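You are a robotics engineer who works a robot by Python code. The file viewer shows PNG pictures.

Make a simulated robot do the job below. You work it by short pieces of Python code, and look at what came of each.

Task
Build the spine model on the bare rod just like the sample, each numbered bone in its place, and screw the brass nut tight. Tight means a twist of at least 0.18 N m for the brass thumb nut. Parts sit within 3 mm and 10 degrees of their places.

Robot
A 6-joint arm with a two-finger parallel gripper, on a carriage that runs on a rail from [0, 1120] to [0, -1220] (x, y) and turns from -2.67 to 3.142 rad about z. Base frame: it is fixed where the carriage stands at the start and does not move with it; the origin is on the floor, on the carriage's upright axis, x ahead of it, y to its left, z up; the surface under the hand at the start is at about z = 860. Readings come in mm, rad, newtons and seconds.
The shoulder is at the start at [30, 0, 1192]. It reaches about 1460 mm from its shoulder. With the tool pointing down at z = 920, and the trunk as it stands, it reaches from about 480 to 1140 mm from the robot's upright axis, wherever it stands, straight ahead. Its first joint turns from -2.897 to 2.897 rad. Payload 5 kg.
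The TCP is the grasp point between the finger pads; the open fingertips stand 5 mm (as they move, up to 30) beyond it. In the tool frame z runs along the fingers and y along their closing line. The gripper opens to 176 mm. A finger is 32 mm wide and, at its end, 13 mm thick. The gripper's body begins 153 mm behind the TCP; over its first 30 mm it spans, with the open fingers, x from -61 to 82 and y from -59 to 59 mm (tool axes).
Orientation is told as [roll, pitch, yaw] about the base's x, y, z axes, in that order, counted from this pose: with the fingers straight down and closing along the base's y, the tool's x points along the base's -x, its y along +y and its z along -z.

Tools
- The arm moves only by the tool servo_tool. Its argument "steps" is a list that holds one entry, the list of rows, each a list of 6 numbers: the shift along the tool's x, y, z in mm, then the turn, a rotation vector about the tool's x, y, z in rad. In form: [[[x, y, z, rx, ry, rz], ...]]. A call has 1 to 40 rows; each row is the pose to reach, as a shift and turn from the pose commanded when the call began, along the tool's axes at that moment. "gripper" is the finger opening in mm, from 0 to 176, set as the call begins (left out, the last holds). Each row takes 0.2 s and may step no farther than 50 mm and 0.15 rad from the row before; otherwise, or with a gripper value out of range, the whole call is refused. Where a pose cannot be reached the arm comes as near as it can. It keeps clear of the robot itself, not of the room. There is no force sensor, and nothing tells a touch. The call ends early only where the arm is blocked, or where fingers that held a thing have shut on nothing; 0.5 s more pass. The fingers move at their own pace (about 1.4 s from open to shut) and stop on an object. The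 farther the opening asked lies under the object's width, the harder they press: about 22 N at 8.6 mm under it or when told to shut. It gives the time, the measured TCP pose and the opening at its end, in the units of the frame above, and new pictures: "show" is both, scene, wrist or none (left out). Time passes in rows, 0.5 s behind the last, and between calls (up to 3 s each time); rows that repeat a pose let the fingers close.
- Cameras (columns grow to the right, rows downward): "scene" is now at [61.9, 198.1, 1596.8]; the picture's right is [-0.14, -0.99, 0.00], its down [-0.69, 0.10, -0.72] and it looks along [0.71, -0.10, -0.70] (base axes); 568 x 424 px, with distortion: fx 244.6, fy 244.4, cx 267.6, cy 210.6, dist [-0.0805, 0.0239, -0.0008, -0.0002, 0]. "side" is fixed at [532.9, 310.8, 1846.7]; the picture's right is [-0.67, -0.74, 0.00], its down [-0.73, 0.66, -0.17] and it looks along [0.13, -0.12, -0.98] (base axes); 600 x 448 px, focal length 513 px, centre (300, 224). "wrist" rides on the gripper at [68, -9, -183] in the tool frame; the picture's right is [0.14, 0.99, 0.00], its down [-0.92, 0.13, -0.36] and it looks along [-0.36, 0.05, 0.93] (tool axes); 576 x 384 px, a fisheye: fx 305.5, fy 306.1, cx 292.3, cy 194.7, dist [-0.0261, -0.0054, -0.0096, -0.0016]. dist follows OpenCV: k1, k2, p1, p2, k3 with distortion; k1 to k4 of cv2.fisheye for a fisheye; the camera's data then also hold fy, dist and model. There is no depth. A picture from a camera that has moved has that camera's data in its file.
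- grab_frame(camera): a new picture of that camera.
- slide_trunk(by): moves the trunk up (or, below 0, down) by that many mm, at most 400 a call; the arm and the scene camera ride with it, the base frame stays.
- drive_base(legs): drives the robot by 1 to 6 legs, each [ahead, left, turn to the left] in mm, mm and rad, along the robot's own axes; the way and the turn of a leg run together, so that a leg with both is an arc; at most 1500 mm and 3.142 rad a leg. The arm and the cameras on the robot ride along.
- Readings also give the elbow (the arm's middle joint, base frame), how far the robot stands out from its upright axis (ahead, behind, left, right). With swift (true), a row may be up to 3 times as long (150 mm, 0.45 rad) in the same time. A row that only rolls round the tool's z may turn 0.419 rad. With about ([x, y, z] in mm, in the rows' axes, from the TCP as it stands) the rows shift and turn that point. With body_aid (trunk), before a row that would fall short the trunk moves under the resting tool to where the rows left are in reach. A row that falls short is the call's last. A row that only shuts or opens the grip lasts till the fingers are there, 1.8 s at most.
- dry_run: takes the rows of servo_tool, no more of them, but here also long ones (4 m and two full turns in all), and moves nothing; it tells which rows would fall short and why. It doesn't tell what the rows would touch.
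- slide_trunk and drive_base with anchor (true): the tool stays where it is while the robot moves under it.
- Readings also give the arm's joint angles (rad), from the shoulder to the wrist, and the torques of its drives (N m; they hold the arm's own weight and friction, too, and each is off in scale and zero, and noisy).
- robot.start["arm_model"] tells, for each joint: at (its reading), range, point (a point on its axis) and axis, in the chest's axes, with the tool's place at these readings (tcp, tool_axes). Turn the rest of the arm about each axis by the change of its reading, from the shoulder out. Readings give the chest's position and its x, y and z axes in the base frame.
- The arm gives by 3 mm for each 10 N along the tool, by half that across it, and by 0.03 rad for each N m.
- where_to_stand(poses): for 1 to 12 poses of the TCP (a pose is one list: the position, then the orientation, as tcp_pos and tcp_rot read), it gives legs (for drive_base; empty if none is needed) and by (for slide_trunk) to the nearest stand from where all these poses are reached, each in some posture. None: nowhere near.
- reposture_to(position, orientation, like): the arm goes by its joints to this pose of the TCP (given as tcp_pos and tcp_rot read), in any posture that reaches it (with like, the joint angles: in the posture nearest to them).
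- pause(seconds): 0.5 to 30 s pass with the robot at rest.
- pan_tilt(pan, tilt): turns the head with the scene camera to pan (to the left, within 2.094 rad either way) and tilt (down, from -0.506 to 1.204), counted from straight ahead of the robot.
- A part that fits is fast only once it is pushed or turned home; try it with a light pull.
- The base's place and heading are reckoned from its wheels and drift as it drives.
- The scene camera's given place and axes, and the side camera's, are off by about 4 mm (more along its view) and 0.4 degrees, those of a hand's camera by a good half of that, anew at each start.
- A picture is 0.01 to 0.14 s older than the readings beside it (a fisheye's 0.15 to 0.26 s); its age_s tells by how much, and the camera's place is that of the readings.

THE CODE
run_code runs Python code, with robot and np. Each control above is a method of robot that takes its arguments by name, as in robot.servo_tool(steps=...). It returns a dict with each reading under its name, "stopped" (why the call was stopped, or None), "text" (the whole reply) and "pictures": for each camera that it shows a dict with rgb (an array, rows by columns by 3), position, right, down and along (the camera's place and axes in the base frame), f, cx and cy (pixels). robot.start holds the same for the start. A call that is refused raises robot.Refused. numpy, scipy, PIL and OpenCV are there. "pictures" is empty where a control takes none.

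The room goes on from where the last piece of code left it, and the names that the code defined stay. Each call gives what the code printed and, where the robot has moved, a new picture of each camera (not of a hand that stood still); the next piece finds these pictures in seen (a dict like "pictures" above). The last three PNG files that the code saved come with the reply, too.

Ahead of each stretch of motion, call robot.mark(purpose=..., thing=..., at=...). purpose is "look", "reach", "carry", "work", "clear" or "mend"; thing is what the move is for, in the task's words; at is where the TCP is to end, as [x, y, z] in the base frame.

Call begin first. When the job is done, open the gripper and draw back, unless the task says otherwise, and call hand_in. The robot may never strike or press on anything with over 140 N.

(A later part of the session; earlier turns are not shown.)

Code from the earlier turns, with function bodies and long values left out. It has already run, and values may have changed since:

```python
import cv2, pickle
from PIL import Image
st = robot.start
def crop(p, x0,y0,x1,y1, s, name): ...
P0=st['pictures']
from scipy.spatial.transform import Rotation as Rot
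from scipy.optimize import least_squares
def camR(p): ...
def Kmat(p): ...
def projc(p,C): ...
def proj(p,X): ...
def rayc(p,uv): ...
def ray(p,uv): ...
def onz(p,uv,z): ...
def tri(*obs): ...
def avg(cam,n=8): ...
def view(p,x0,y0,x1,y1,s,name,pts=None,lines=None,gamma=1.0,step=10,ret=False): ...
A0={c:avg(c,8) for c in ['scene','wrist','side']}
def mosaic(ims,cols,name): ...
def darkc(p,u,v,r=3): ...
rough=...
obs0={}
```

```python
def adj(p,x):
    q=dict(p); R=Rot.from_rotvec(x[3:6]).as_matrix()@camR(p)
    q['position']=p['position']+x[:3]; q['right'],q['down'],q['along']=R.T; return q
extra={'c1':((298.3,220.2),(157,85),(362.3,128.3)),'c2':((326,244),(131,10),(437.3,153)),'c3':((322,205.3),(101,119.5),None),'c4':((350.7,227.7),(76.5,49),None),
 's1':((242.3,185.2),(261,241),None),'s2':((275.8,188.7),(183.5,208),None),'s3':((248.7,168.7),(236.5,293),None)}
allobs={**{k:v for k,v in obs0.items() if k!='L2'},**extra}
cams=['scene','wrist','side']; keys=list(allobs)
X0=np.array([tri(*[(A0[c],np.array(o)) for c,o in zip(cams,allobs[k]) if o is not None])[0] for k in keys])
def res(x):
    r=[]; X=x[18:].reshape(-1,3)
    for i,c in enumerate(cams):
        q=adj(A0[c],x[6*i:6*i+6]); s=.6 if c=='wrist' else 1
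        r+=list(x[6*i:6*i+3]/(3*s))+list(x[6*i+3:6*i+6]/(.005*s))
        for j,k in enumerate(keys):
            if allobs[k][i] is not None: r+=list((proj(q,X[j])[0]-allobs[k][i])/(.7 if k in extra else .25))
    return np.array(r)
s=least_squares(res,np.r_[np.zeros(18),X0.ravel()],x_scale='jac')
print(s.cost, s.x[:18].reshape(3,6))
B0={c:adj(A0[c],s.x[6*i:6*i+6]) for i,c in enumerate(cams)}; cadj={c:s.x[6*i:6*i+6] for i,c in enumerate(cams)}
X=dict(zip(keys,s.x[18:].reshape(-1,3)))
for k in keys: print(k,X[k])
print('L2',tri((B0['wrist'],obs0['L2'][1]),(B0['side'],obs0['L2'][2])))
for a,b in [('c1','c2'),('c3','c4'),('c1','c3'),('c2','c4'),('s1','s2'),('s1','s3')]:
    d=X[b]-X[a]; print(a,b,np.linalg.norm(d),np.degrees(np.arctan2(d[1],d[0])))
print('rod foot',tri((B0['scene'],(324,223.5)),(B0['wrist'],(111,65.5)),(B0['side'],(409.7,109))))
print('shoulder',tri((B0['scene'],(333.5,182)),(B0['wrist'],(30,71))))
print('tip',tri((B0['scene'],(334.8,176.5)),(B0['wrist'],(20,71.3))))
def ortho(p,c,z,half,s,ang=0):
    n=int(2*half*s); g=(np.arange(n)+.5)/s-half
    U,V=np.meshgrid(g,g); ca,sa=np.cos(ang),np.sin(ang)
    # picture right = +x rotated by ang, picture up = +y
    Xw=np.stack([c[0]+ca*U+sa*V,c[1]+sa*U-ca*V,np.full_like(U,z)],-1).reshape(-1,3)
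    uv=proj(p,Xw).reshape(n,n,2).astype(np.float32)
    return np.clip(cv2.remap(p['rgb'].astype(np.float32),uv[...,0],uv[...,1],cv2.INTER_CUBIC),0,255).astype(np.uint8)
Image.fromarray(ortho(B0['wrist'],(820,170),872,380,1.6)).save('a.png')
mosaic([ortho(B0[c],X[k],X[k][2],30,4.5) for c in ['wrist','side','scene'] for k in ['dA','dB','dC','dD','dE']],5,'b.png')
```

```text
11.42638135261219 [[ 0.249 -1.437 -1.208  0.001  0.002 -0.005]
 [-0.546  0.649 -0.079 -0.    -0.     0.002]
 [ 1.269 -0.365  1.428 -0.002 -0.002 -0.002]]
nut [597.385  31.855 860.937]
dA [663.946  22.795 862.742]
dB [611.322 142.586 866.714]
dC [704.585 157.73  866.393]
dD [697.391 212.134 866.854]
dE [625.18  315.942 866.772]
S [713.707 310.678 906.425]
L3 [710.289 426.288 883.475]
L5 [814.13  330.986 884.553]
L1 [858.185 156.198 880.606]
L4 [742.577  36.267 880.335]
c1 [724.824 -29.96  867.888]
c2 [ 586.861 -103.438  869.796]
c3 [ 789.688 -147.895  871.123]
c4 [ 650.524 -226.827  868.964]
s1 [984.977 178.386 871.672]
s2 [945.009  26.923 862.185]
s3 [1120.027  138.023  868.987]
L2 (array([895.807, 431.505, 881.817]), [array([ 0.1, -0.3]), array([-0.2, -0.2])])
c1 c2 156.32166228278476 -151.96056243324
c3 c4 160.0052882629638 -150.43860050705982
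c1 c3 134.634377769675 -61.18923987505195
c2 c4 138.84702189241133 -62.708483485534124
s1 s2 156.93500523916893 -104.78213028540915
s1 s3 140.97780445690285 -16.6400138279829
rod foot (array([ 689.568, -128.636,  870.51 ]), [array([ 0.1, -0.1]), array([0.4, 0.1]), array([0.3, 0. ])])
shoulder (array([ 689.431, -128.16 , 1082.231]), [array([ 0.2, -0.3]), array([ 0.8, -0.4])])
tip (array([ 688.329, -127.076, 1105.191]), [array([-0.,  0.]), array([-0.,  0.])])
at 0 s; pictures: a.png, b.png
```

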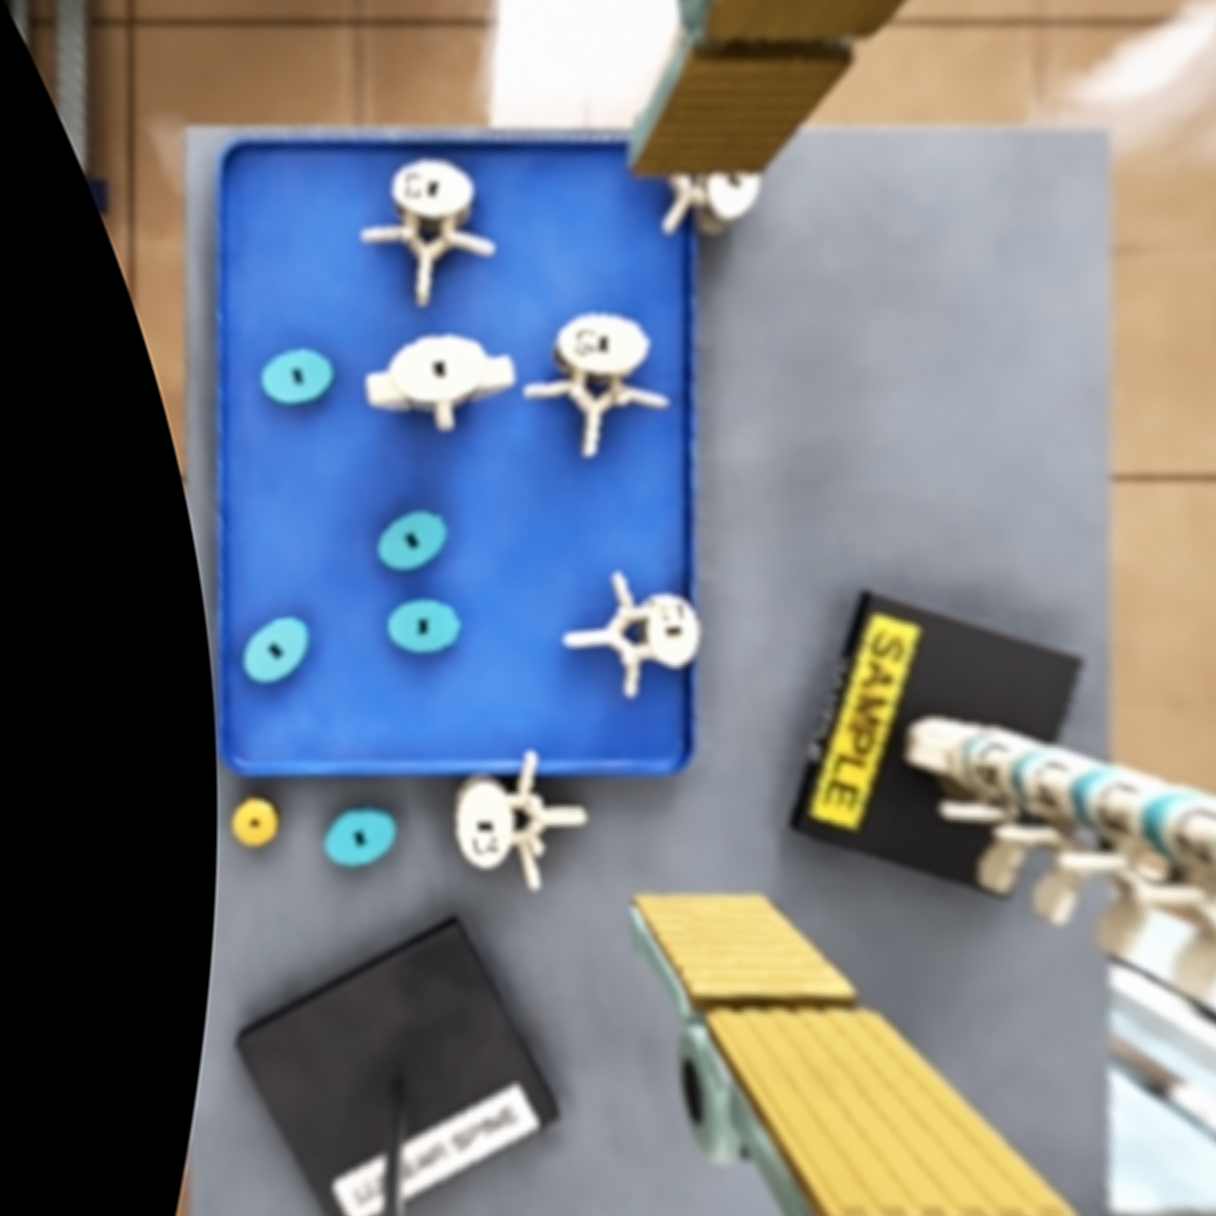

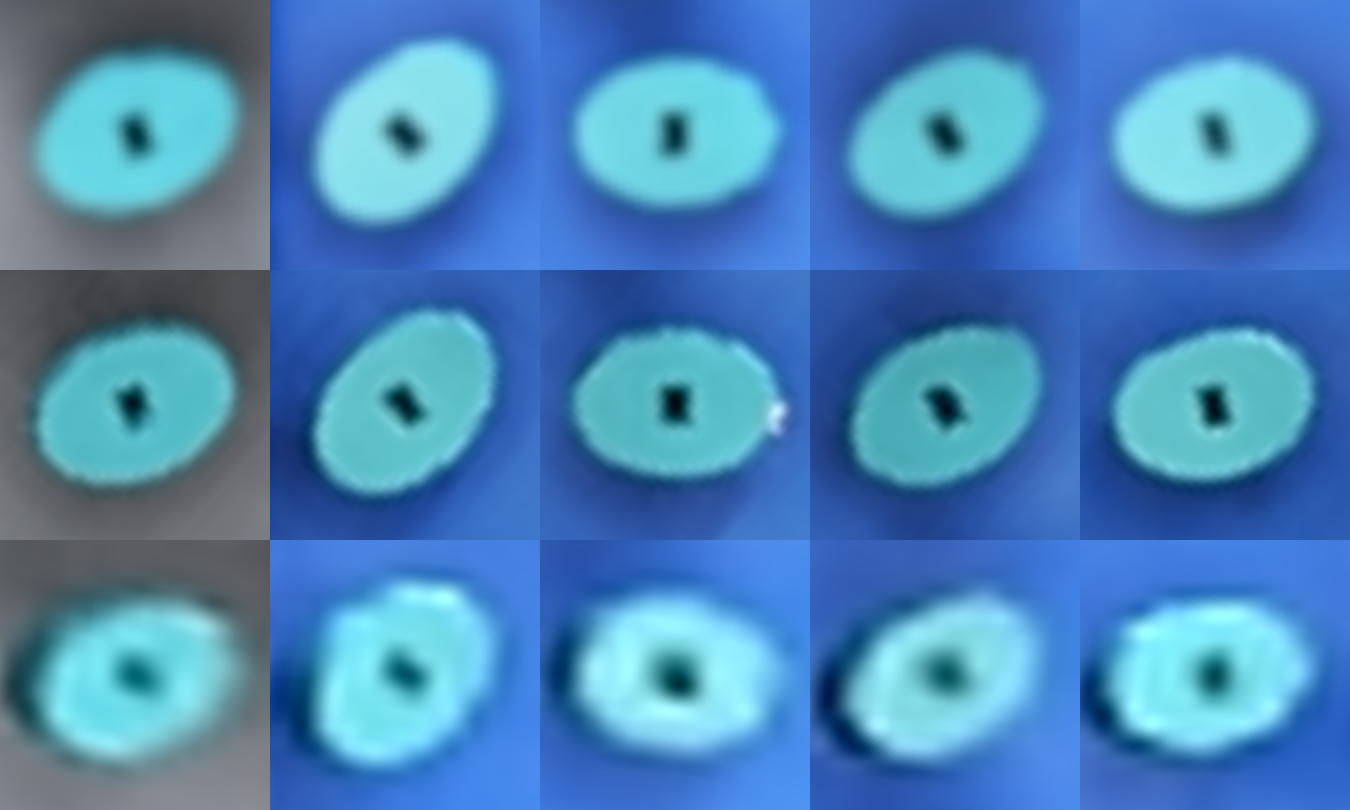

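```python
mosaic([view(B0['scene'],200,200,230,245,14,'',ret=True,gamma=2),view(B0['side'],212,218,264,266,13,'',ret=True,gamma=3),view(B0['wrist'],336,70,390,136,10,'',ret=True,gamma=4),view(B0['wrist'],185,235,230,275,15,'',ret=True,gamma=2.5)],2,'a.png')
R0=np.diag([-1.,1,-1])
def rpy2R(r): return Rot.from_euler('xyz',r).as_matrix()@R0
def R2rpy(R): return Rot.from_matrix(R@R0.T).as_euler('xyz')
Rt=rpy2R(st['tcp_rot']); pt=np.array(st['tcp_pos'])
w=P0['wrist']; Rtc=Rt.T@camR(w); ptc=Rt.T@(w['position']-pt); print(Rtc,ptc)
def toolcam(p):
    q=dict(p); q['position']=ptc; q['right'],q['down'],q['along']=Rtc.T; return q
T=toolcam(A0['wrist'])
for uv,y in [((163.8,149.5),-88),((163.8,194),-88),((418,183),88),((408,224),88),((132,167),-88),((136.5,217.5),-88),((448,208),88),((432,252),88)]:
    d=ray(T,uv)[0]; print(uv, ptc+d*(y-ptc[1])/d[1])
for uv in [(100,305),(200,329),(300,343),(400,348)]:
    print('palm',onz(T,uv,-153))
mosaic([view(B0['scene'],172,192,200,222,20,'',ret=True,gamma=1.5),view(B0['side'],108,200,162,255,11,'',ret=True,gamma=1.5),view(B0['scene'],266,200,296,230,20,'',ret=True,gamma=1.5),view(B0['scene'],236,192,266,222,20,'',ret=True,gamma=1.5)],2,'b.png')
view(B0['scene'],180,20,290,175,7,'c.png')
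```

```text
[[ 0.139 -0.923 -0.359]
 [ 0.99   0.129  0.05 ]
 [ 0.    -0.363  0.932]] [  66.083   -8.148 -183.708]
(163.8, 149.5) [ 13.777 -88.      4.544]
(163.8, 194) [-18.532 -88.      4.575]
(418, 183) [13.821 88.     6.092]
(408, 224) [-16.833  88.      3.199]
(132, 167) [ 15.119 -88.    -41.469]
(136.5, 217.5) [-16.067 -88.    -39.493]
(448, 208) [ 15.247  88.    -40.811]
(432, 252) [-14.14  88.   -40.24]
palm [  30.665  -35.078 -153.   ]
palm [  31.116  -17.147 -153.   ]
palm [  30.994   -2.084 -153.   ]
palm [  30.26    14.528 -153.   ]
at 0 s; pictures: a.png, b.png, c.png
```

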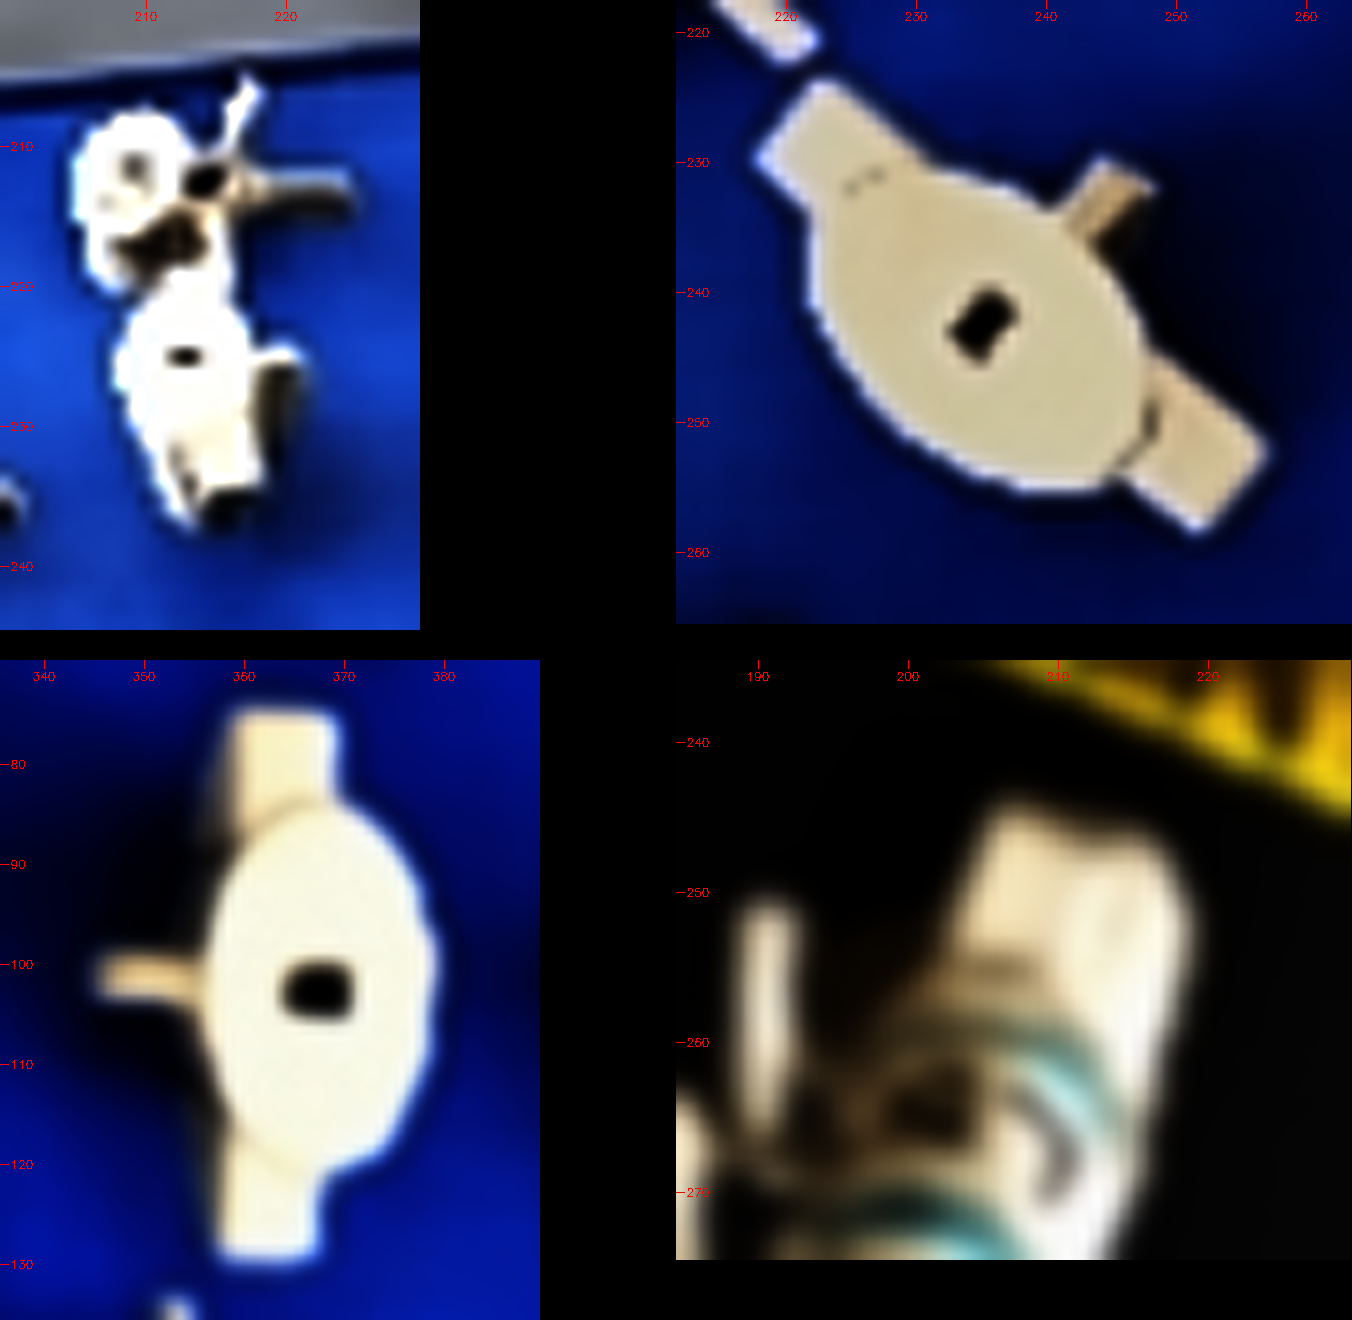

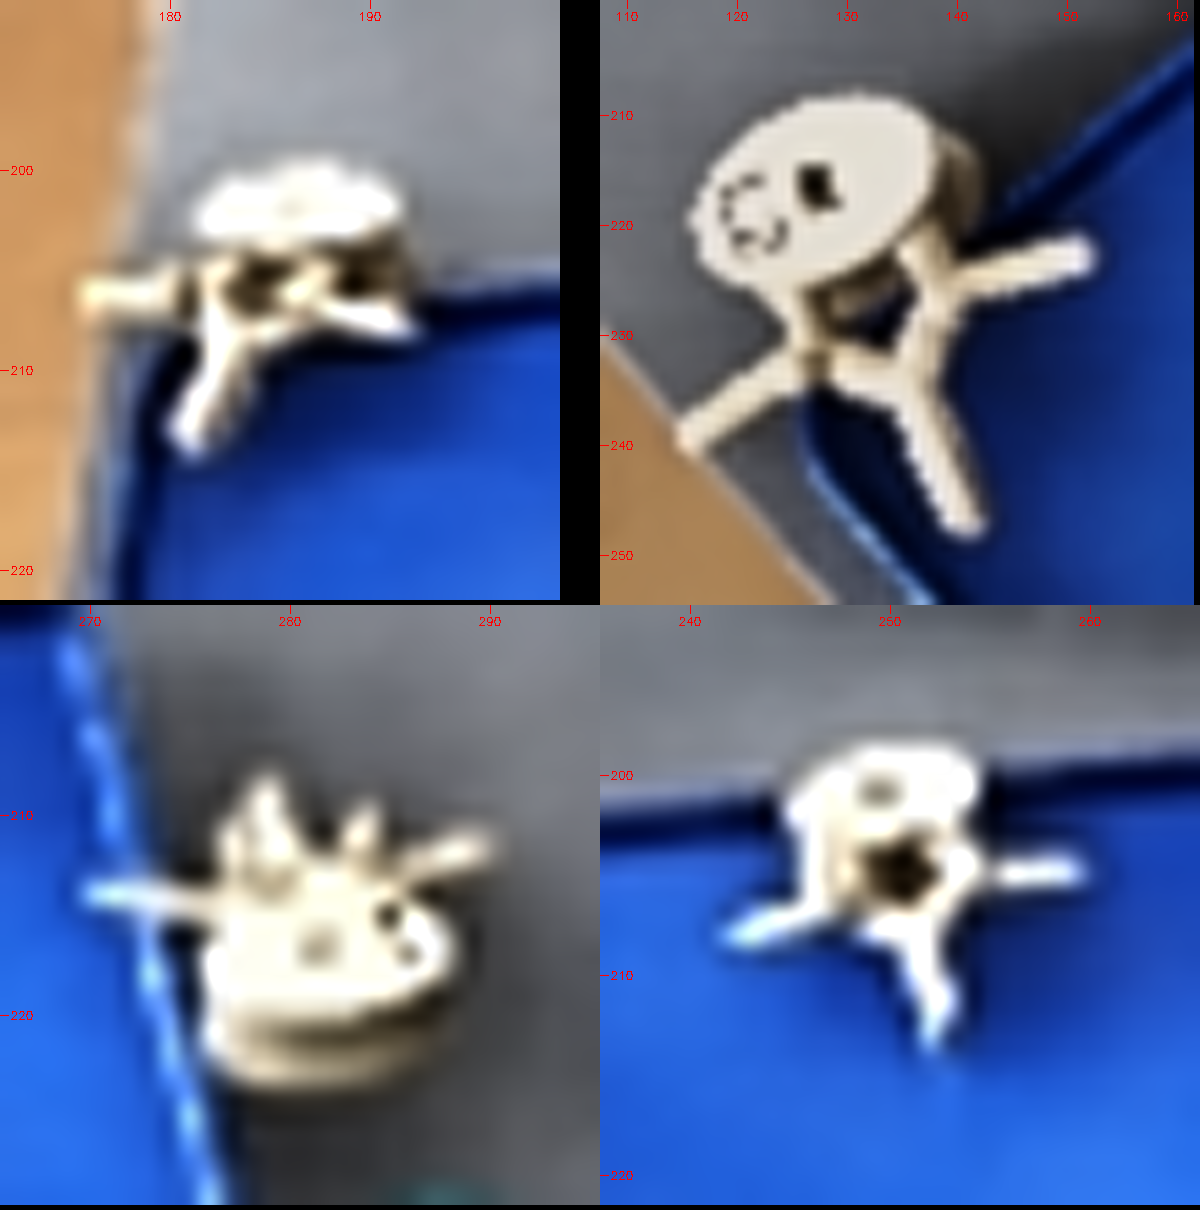

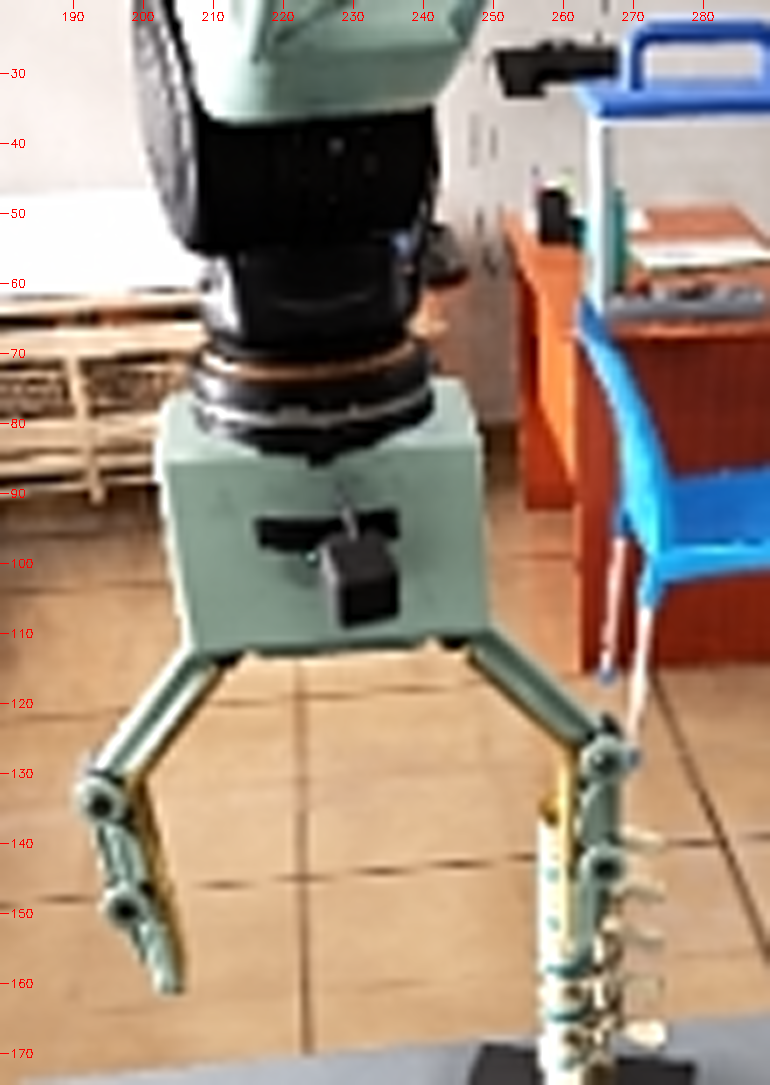

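```python
rad=np.radians; deg=np.degrees
def ytR(yaw,tilt=0,roll=0):
    return Rot.from_euler('z',yaw).as_matrix()@R0@Rot.from_euler('x',roll).as_matrix()@Rot.from_euler('y',tilt).as_matrix()
def pose(pt,yaw,tilt=0,g=(0,0,0),roll=0):
    # tool point g at the base point pt; angles in degrees
    R=ytR(rad(yaw),rad(tilt),rad(roll)); return np.r_[np.array(pt,float)-R@np.array(g,float),rad(yaw),rad(tilt),rad(roll)]
cmd=np.array([768.4,203.7,1171.2,0,0,0.])
LOG=[]
def plan(wps,v=40,w=.13,blend=35,acc=3,dec=3,start=None):
    W=[(cmd if start is None else start).copy()]+[np.array(a,float) for a in wps]
    pts=[W[0]]
    for i in range(1,len(W)-1):
        a,b,c=W[i-1],W[i],W[i+1]
        bl=blend[i-1] if np.ndim(blend) else blend
        fa=min(.5,bl/max(np.linalg.norm((b-a)[:3]),1e-6)); fc=min(.5,bl/max(np.linalg.norm((c-b)[:3]),1e-6))
        p0=b+(a-b)*fa; p2=b+(c-b)*fc
        for t in np.linspace(0,1,12): pts.append((1-t)**2*p0+2*t*(1-t)*b+t*t*p2)
    pts.append(W[-1]); pts=np.array(pts); d=np.diff(pts,axis=0)
    c=np.r_[0,np.cumsum(np.maximum(np.linalg.norm(d[:,:3],axis=1)/v,np.linalg.norm(d[:,3:],axis=1)/w)+1e-9)]
    n=1
    while True:
        k=np.arange(n); sp=np.minimum(1,np.minimum((k+.7)/acc,(n-k-.3)/dec))
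        if sp.sum()>=c[-1]: break
        n+=1
    sv=np.cumsum(sp)/sp.sum()*c[-1]
    return np.stack([np.interp(sv,c,pts[:,j]) for j in range(6)],1)
def torows(Q):
    Rc=ytR(*cmd[3:])
    return [[float(a) for a in np.r_[Rc.T@(q[:3]-cmd[:3]),Rot.from_matrix(Rc.T@ytR(*q[3:])).as_rotvec()]] for q in Q]
def run(Q,grip=None,quiet=False):
    global cmd,last
    kw={} if grip is None else {'gripper':float(grip)}
    r=robot.servo_tool(steps=[torows(Q)],**kw); last=r; cmd=np.array(Q[-1],float)
    e=Rot.from_matrix(rpy2R(r['tcp_rot'])@ytR(*cmd[3:]).T).as_rotvec()
    LOG.append((cmd.copy(),{k:v for k,v in r.items() if k!='pictures'}))
    if not quiet or r['stopped']: print('rows',len(Q),'t',r['time'],'stopped',r['stopped'],'tcp',r['tcp_pos'],'err',np.array(r['tcp_pos'])-cmd[:3],e,'w',r['width'],'\n   q',r['joint angles'],'tau',r['joint torques'])
    if r['stopped']: print(r['text'])
    return r
def go(*wps,grip=None,**k): return run(plan(wps,**k),grip)
def dry(*wps,**k): print(robot.dry_run(steps=[torows(plan(wps,**k))])['text'])
SH={}
def shot(name,n=8):
    robot.grab_frame(camera='wrist')
    p=avg('wrist',n); p['cmd']=cmd.copy(); p['read']={k:v for k,v in last.items() if k!='pictures'}; SH[name]=p; return p
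SH['start']=dict(A0['wrist'],cmd=cmd.copy(),read=st)
def mk(purpose,thing,q): robot.mark(purpose=purpose,thing=thing,at=[float(round(a,1)) for a in q[:3]])
for a,b in [((364,75),(221,227)),((362.5,130),(254.3,255.5))]:
    print(tri((B0['wrist'],a),(B0['side'],(254.3,255.5) if a[1]<100 else (221,227))))
TILT=18.6
q=pose([713.7,310.7,965],-82,TILT,(0,0,15))
mid=q.copy(); mid[2]+=60
dry(mid,q)
mk('reach','sacrum',q); go(mid,q,grip=112)
p=shot('S_pre')
view(p,200,100,400,280,6,'a.png',gamma=2)
```

```text
(array([672.86 , 300.287, 897.798]), [array([-0.1, -0.1]), array([-0.1, -0. ])])
(array([755.728, 311.628, 900.399]), [array([-0.2, -0.8]), array([-0.6, -0.3])])
every row is in reach
rows 15 t 3.5 stopped None tcp [714.3, 307.3, 978.9] err [-0.066  1.338 -0.317] [-0.001  0.001  0.   ] w 111.8 
   q [-0.281, 0.675, 0.0, 1.908, 0.595, 0.595, 1.21] tau [-0.89, -61.24, -2.75, -10.69, 0.35, 0.93, 0.73]
at 3 s; pictures: scene, wrist, side, a.png
```

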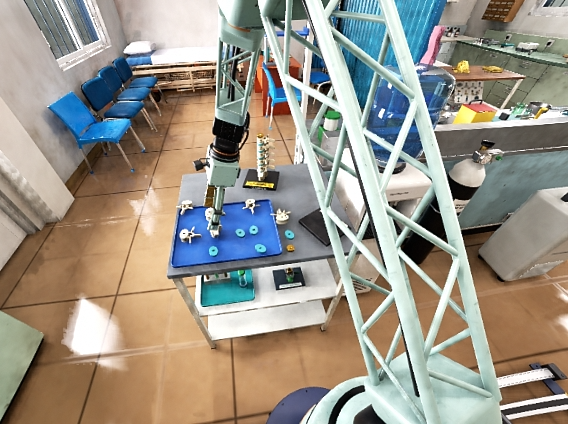

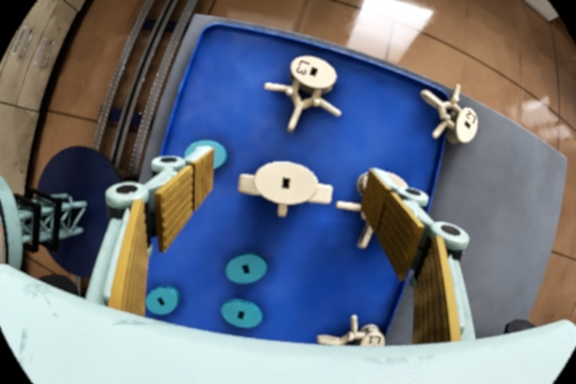

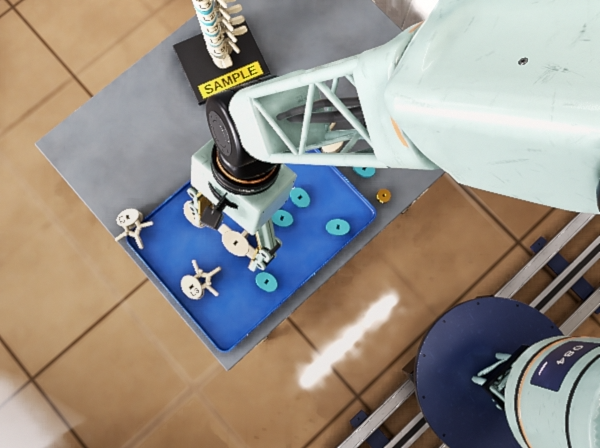

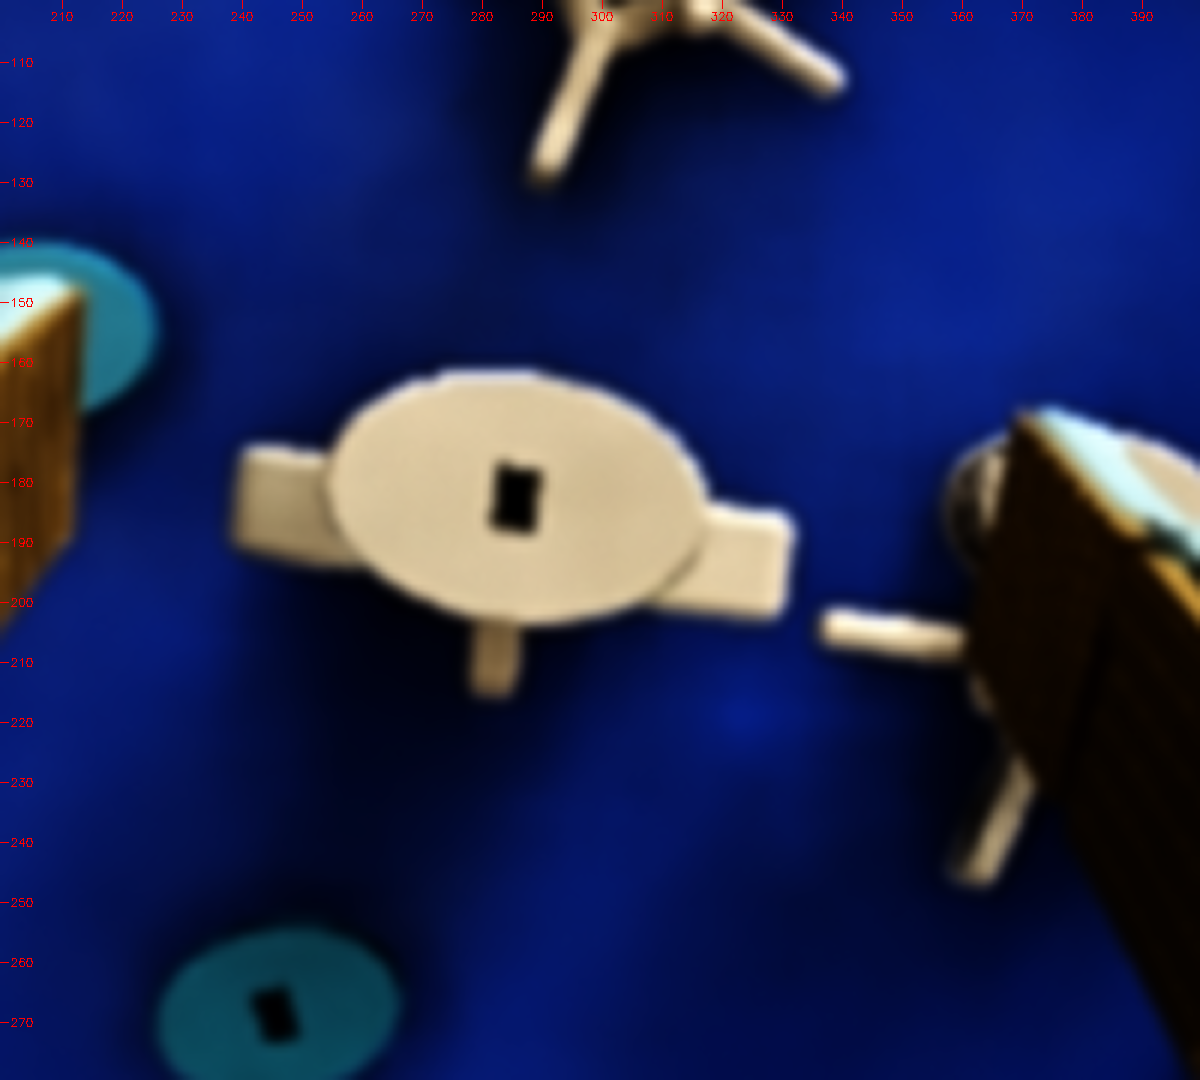

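```python
A1={c:adj(avg(c,3),cadj[c]) for c in ['scene','side']}
print(A1['scene']['position'],B0['scene']['position'],A1['scene']['along'],B0['scene']['along'])
mosaic([view(A1['scene'],240,122,285,195,14,'',ret=True,gamma=1.5),view(A1['side'],180,0,260,85,11,'',ret=True,gamma=1.3)],2,'a.png')
p=SH['S_pre']
Rt=rpy2R(p['read']['tcp_rot']); print(Rt.T@camR(p), Rt.T@(p['position']-np.array(p['read']['tcp_pos'])))
X['L2']=np.array([895.8,431.5,881.8])
for k in ['S','L3','L2','dB','dC','dD']:
    u=proj(p,X[k])[0]; m=darkc(p,*u,7 if k=='S' else 5 if k!='L2' else 3); print(k,u,m,m-u)
T=toolcam(p)
for uv,y in [((213.8,147),-56),((212,189.5),-56),((369,168),56),((360.5,209),56)]:
    d=ray(T,uv)[0]; print(uv, ptc+d*(y-ptc[1])/d[1])
mosaic([view(p,410,75,490,155,8,'',ret=True),view(p,260,50,345,135,8,'',ret=True),view(p,270,168,300,198,20,'',ret=True,gamma=.5),view(p,340,155,420,235,8,'',ret=True,gamma=.7)],2,'b.png')
print(p['rgb'][180:186,283:289].mean((0,1)))
```

```text
[  62.649  196.663 1595.492] [  62.149  196.663 1595.592] [ 0.708 -0.106 -0.699] [ 0.708 -0.106 -0.698]
[[ 0.139 -0.923 -0.36 ]
 [ 0.99   0.129  0.051]
 [-0.001 -0.364  0.932]] [  67.539   -9.784 -185.437]
S [289.223 182.24 ] [285.488 182.732] [-3.735  0.493]
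L3 [316.149  70.8  ] [313.225  71.22 ] [-2.924  0.42 ]
L2 [469.472 124.917] [467.057 124.446] [-2.415 -0.471]
dB [162.692 301.319] [160.622 301.078] [-2.07  -0.242]
dC [243.087 314.414] [240.552 314.553] [-2.534  0.139]
dD [247.981 268.58 ] [245.469 268.609] [-2.513  0.03 ]
(213.8, 147) [ 15.464 -56.     19.046]
(212, 189.5) [-17.002 -56.     21.212]
(369, 168) [13.501 56.    26.868]
(360.5, 209) [-18.541  56.     24.617]
[40.347 35.469 27.559]
at 3 s; pictures: a.png, b.png
```

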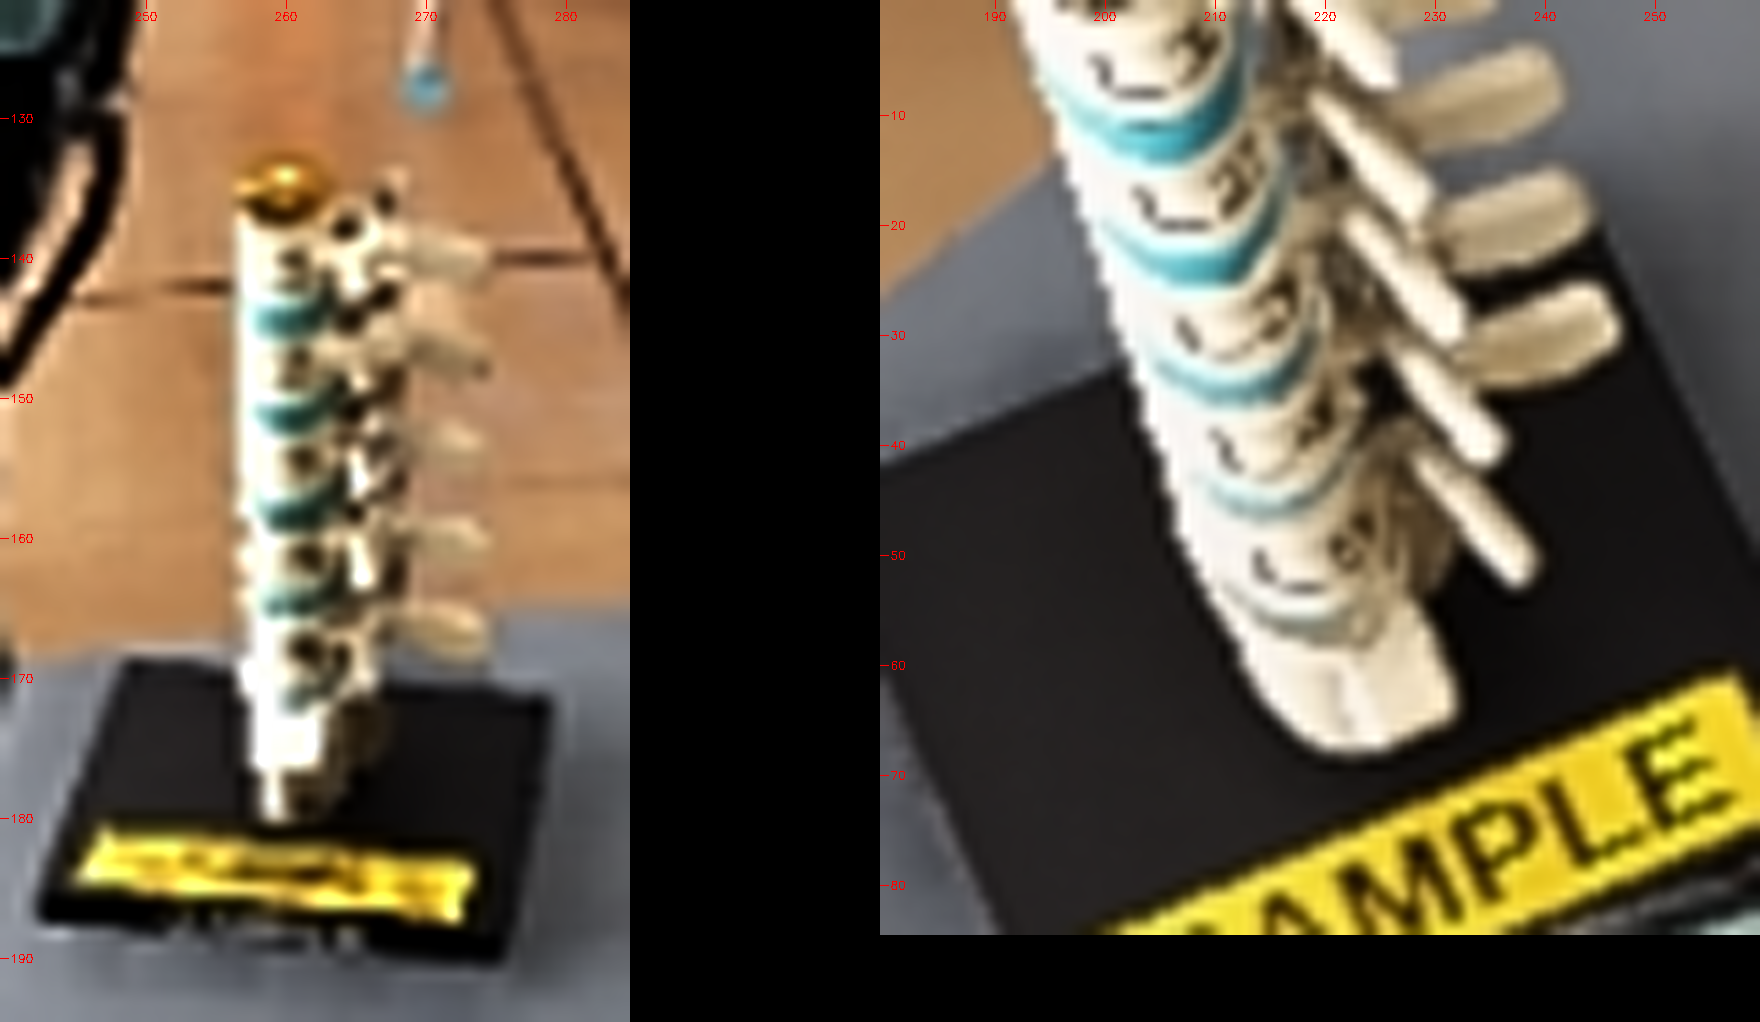

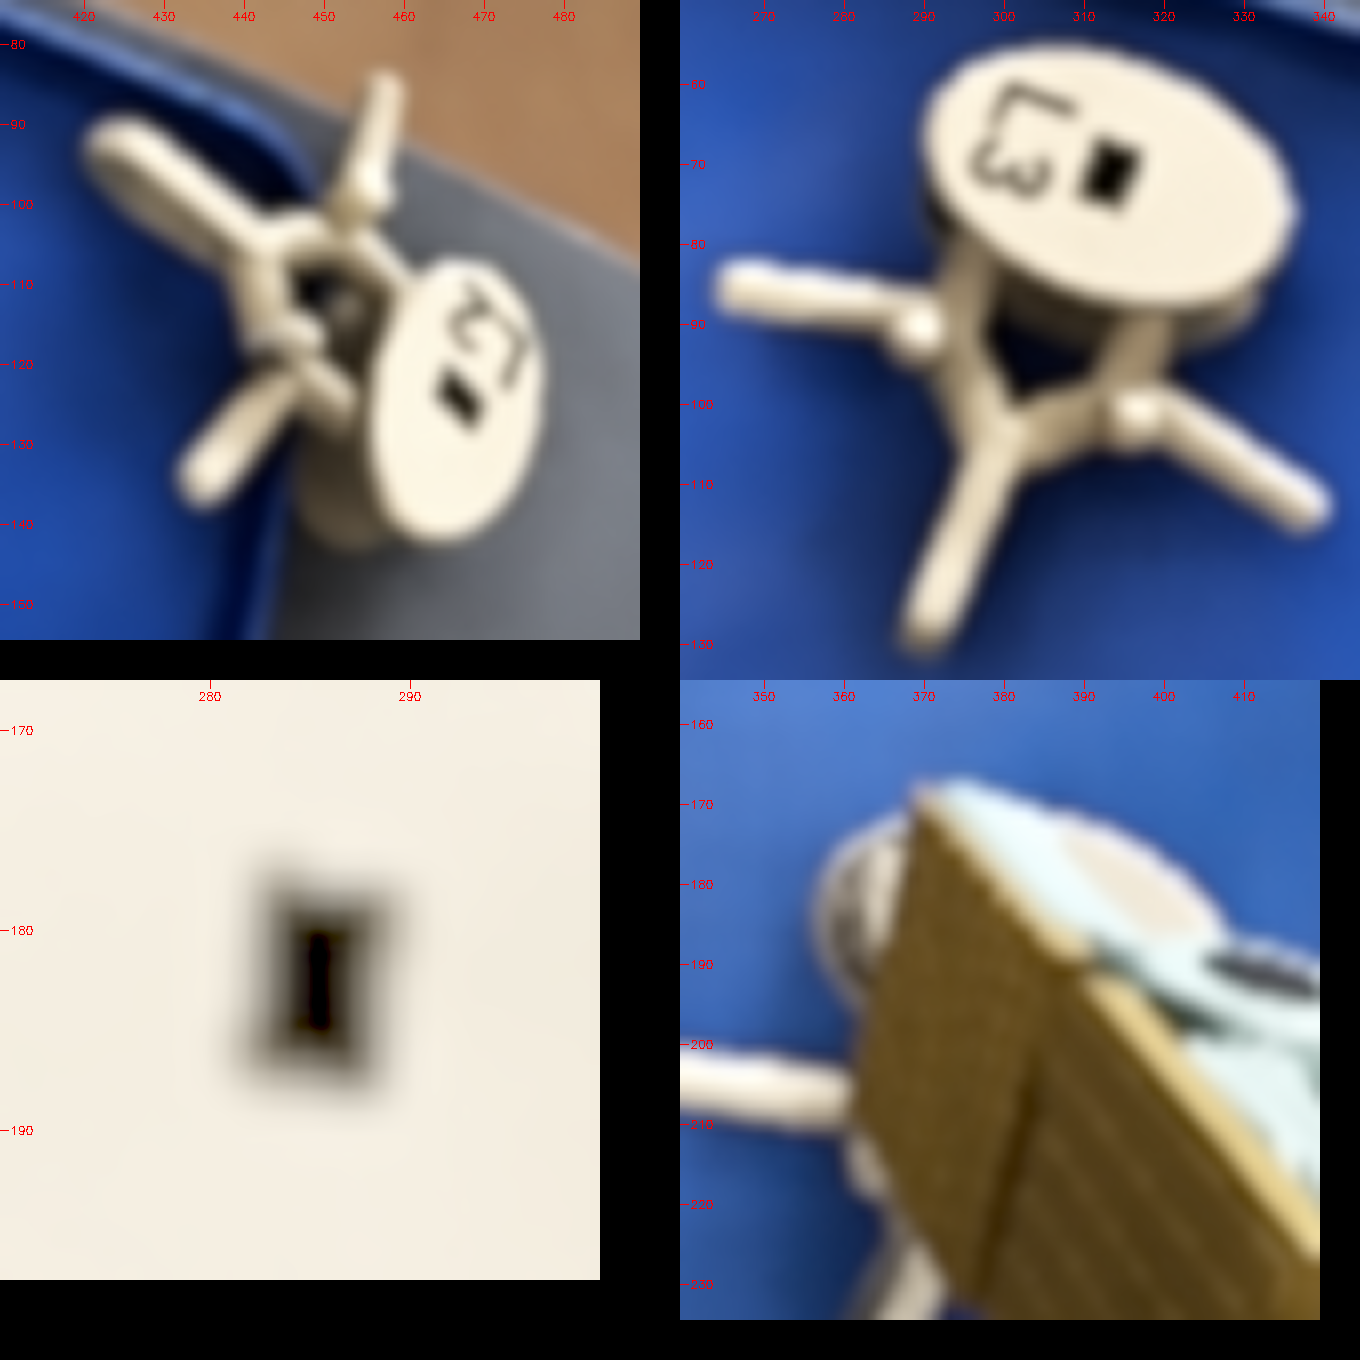

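```python
ptc0=np.array([67.5,-9,-183.6]); Rtc0=Rtc.copy()
OBS={'start':{k:np.array(v[1],float) for k,v in allobs.items() if v[1] is not None}}
FIX={'scene':{k:np.array(v[0],float) for k,v in allobs.items() if v[0] is not None},'side':{k:np.array(v[2],float) for k,v in allobs.items() if v[2] is not None}}
FIX['side']['L2']=obs0['L2'][2]
p=SH['S_pre']
OBS['S_pre']={k:darkc(p,*darkc(p,*(proj(p,X[k])[0]+[-2.5,0]),r),r) for k,r in [('S',8),('L3',6),('L2',4),('dB',6),('dC',6),('dD',6)]}
FING=[(175.8,[((163.8,149.5),16,-1),((163.8,193),-16,-1),((418,183),16,1),((408,224),-16,1)]),
      (111.8,[((213.8,147),16,-1),((212,189.5),-16,-1),((369,168),16,1),((360.5,209),-16,1)])]
SIG={k:.8 for k in extra}
HE=np.zeros(6); DEV={}
def mount(h): return ptc0+h[:3], Rot.from_rotvec(h[3:]).as_matrix()@Rtc0
def wcam(p,pos,R,h):
    a,b=mount(h); q=dict(p); q['position']=pos+R@a; q['right'],q['down'],q['along']=(R@b).T; return q
def tpose(name,d=None):
    c=SH[name]['cmd']; d=DEV.get(name,np.zeros(6)) if d is None else d
    return c[:3]+d[:3], Rot.from_rotvec(d[3:]).as_matrix()@ytR(*c[3:])
def W(name): return wcam(SH[name],*tpose(name),HE)
def TC(name): return wcam(SH[name],np.zeros(3),np.eye(3),HE)
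def readdev(name):
    c=SH[name]['cmd']; r=SH[name]['read']
    return np.r_[np.array(r['tcp_pos'])-c[:3],Rot.from_matrix(rpy2R(r['tcp_rot'])@ytR(*c[3:]).T).as_rotvec()]
def BA(verbose=True):
    global HE
    names=list(OBS); keys=sorted({k for o in OBS.values() for k in o}); ki={k:i for i,k in enumerate(keys)}
    n0=18+6*len(names); n1=n0+len(FING)
    rd={n:readdev(n) for n in names}
    def f(x,rep=False):
        h=x[:6]; XX=x[n1:].reshape(-1,3); r=[h[:3]/2.,h[3:]/.004]
        for i,c in enumerate(['scene','side']):
            a=x[6+6*i:12+6*i]; r+=[a[:3]/4,a[3:]/.006]; ks=[k for k in FIX[c] if k in ki]
            e=proj(adj(A0[c],a),XX[[ki[k] for k in ks]])-np.array([FIX[c][k] for k in ks]); r.append((e/np.array([SIG.get(k,.2) for k in ks])[:,None]).ravel())
        for i,n in enumerate(names):
            d=x[18+6*i:24+6*i]; pos,R=tpose(n,d); r+=[d[:3]/1.,d[3:]/.003,(d-rd[n])[:3]/.7,(d-rd[n])[3:]/.0015,(pos+R@ptc0-SH[n]['position'])/1.]
            ks=list(OBS[n]); e=proj(wcam(SH[n],pos,R,h),XX[[ki[k] for k in ks]])-np.array([OBS[n][k] for k in ks])
            r.append((e/np.array([SIG.get(k,.2) for k in ks])[:,None]).ravel())
            if rep: print(n,'dev',d[:3].round(2),(d[3:]*1000).round(1),'max px',np.abs(e).max().round(2),ks[np.abs(e).max(1).argmax()])
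        T=wcam(SH['start'],np.zeros(3),np.eye(3),h)
        for j,(w,ob) in enumerate(FING):
            e=proj(T,[[a,s*w/2,x[n0+j]] for uv,a,s in ob])-np.array([o[0] for o in ob]); r.append(e.ravel()/.8)
        r.append(((XX-np.array([X[k] for k in keys]))/30).ravel())
        return np.concatenate(r)
    x0=np.r_[HE,cadj['scene'],cadj['side'],np.concatenate([DEV.get(n,np.zeros(6)) for n in names]),np.full(len(FING),20.),np.concatenate([X[k] for k in keys])]
    s=least_squares(f,x0,x_scale='jac',loss='soft_l1',f_scale=2,max_nfev=25); x=s.x
    HE=x[:6]; cadj['scene']=x[6:12]; cadj['side']=x[12:18]
    for i,n in enumerate(names): DEV[n]=x[18+6*i:24+6*i]
    for k in keys: X[k]=x[n1:].reshape(-1,3)[ki[k]]
    f(x,verbose); print('cost',s.cost,'HE',HE[:3],HE[3:]*1000,'finger z',[(w,round(z,1)) for (w,_),z in zip(FING,x[n0:n1])])
BA()
for k in X: print(k,X[k])
def grid(im,half,s,step=10):
    im=im.copy(); n=im.shape[0]
    for t in range(-int(half//step)*step,int(half)+1,step):
        a=int(round((t+half)*s-.5))
        for t2 in range(-int(half//step)*step,int(half)+1,step):
            b=int(round((t2+half)*s-.5)); cv2.drawMarker(im,(a,b),(255,0,0),0,7 if t==0 or t2==0 else 3,1)
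    return im
Image.fromarray(grid(ortho(W('S_pre'),X['S'],X['S'][2],65,8,rad(8)),65,8)).save('a.png')
```

```text
start dev [-0.36  0.06 -0.3 ] [ 0.3  0.4 -0.6] max px 0.59 c2
S_pre dev [0.04 0.95 0.55] [-0.6  0.5 -0.1] max px 0.1 S
cost 22.283712031916743 HE [0.514 1.314 0.698] [ 0.037 -0.259 -0.014] finger z [(175.8, np.float64(5.5)), (111.8, np.float64(24.2))]
nut [595.749  30.987 858.023]
dA [662.606  21.916 859.83 ]
dB [609.782 142.223 863.466]
dC [703.463 157.398 863.531]
dD [696.331 212.042 863.418]
dE [623.748 316.224 863.948]
S [712.423 310.752 904.252]
L3 [709.27  426.957 880.484]
L5 [813.438 331.315 881.567]
L1 [857.743 155.795 877.293]
L4 [741.62   35.238 876.973]
c1 [723.706 -31.042 864.965]
c2 [ 585.192 -104.757  867.09 ]
c3 [ 788.766 -149.441  868.211]
c4 [ 649.025 -228.659  866.162]
s1 [985.21  178.023 868.222]
s2 [944.962  25.87  858.817]
s3 [1121.104  137.397  865.264]
L2 [894.139 432.226 879.869]
at 3 s; pictures: a.png
```

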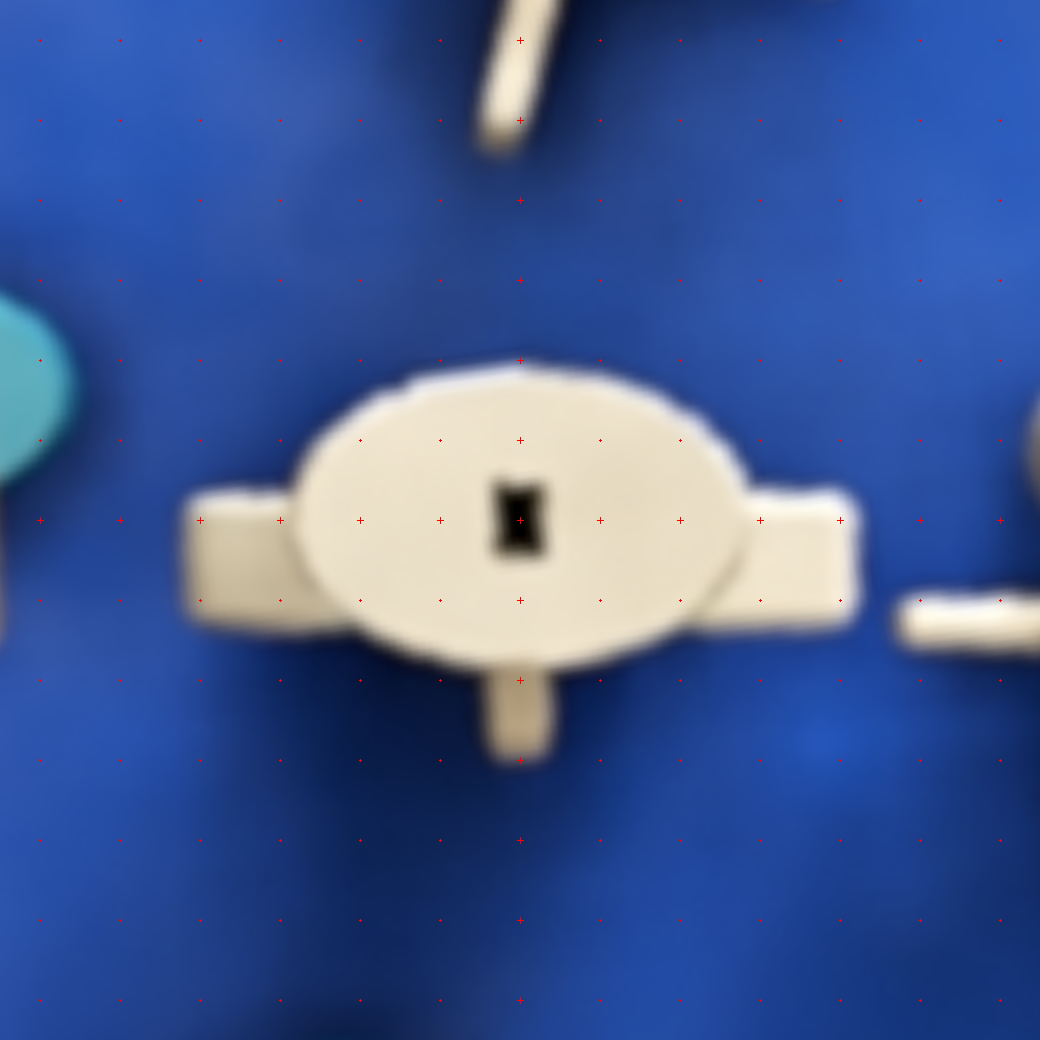

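```python
def F(c,A=None): return adj((A or A0)[c],cadj[c])
print('L5 process',tri((W('S_pre'),(339.5,204)),(W('start'),(353,135.3))))
print('L3 process',tri((W('S_pre'),(267,85.3)),(W('start'),(418.6,87)),(F('side'),(216.3,293.5))))
print('L3 process',tri((W('S_pre'),(338,113)),(W('start'),(406.7,129.3)),(F('side'),(219.3,267.8))))
print('wing',tri((W('S_pre'),(239.3,182)),(W('start'),(364,75)),(F('side'),(254.3,255.5))))
print('wing',tri((W('S_pre'),(331,194.3)),(W('start'),(362.5,130)),(F('side'),(221,227))))
print('sample tip',tri((F('scene'),(260,134)),(F('scene'),(260,134)),)) if 0 else None
for nm,a,b in [('foot',(324,223.5),(111,65.5)),('sh',(333.5,182),(30,71)),('tip',(334.8,176.5),(20,71.3))]: print(nm,tri((F('scene'),a),(W('start'),b)))
e=np.array([np.cos(rad(8)),np.sin(rad(8)),0]); po=np.array([e[1],-e[0],0])
pts=[proj(F('scene'),X['S']-43*e+5*po-[0,0,dz])[0] for dz in (0,10,20,30,40,50)]
view(A0['scene'],200,212,228,245,25,'a.png',pts=pts)
```

```text
L5 process (array([770.416, 304.527, 874.507]), [array([-0.4, -0. ]), array([0. , 0.2])])
L3 process (array([668.479, 400.771, 874.563]), [array([0.2, 0.1]), array([ 0. , -0.3]), array([-0.1, -0. ])])
L3 process (array([723.147, 370.405, 927.511]), [array([-19.8,   4. ]), array([  1.1, -10.3]), array([-14.7,  -9.6])])
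wing (array([671.555, 300.294, 896.013]), [array([ 0.1, -0.2]), array([-0.1, -0.2]), array([-0.1, -0.1])])
wing (array([754.998, 311.785, 898.046]), [array([-0.5, -0.3]), array([-0.2, -0.6]), array([-0.7, -0.4])])
foot (array([ 687.901, -130.283,  867.741]), [array([ 0.1, -0.1]), array([ 0.4, -0.1])])
sh (array([ 688.153, -129.505, 1080.242]), [array([ 0.2, -0.3]), array([ 0.9, -0.4])])
tip (array([ 687.054, -128.403, 1103.299]), [array([-0.,  0.]), array([-0.,  0.])])
at 3 s; pictures: a.png
```

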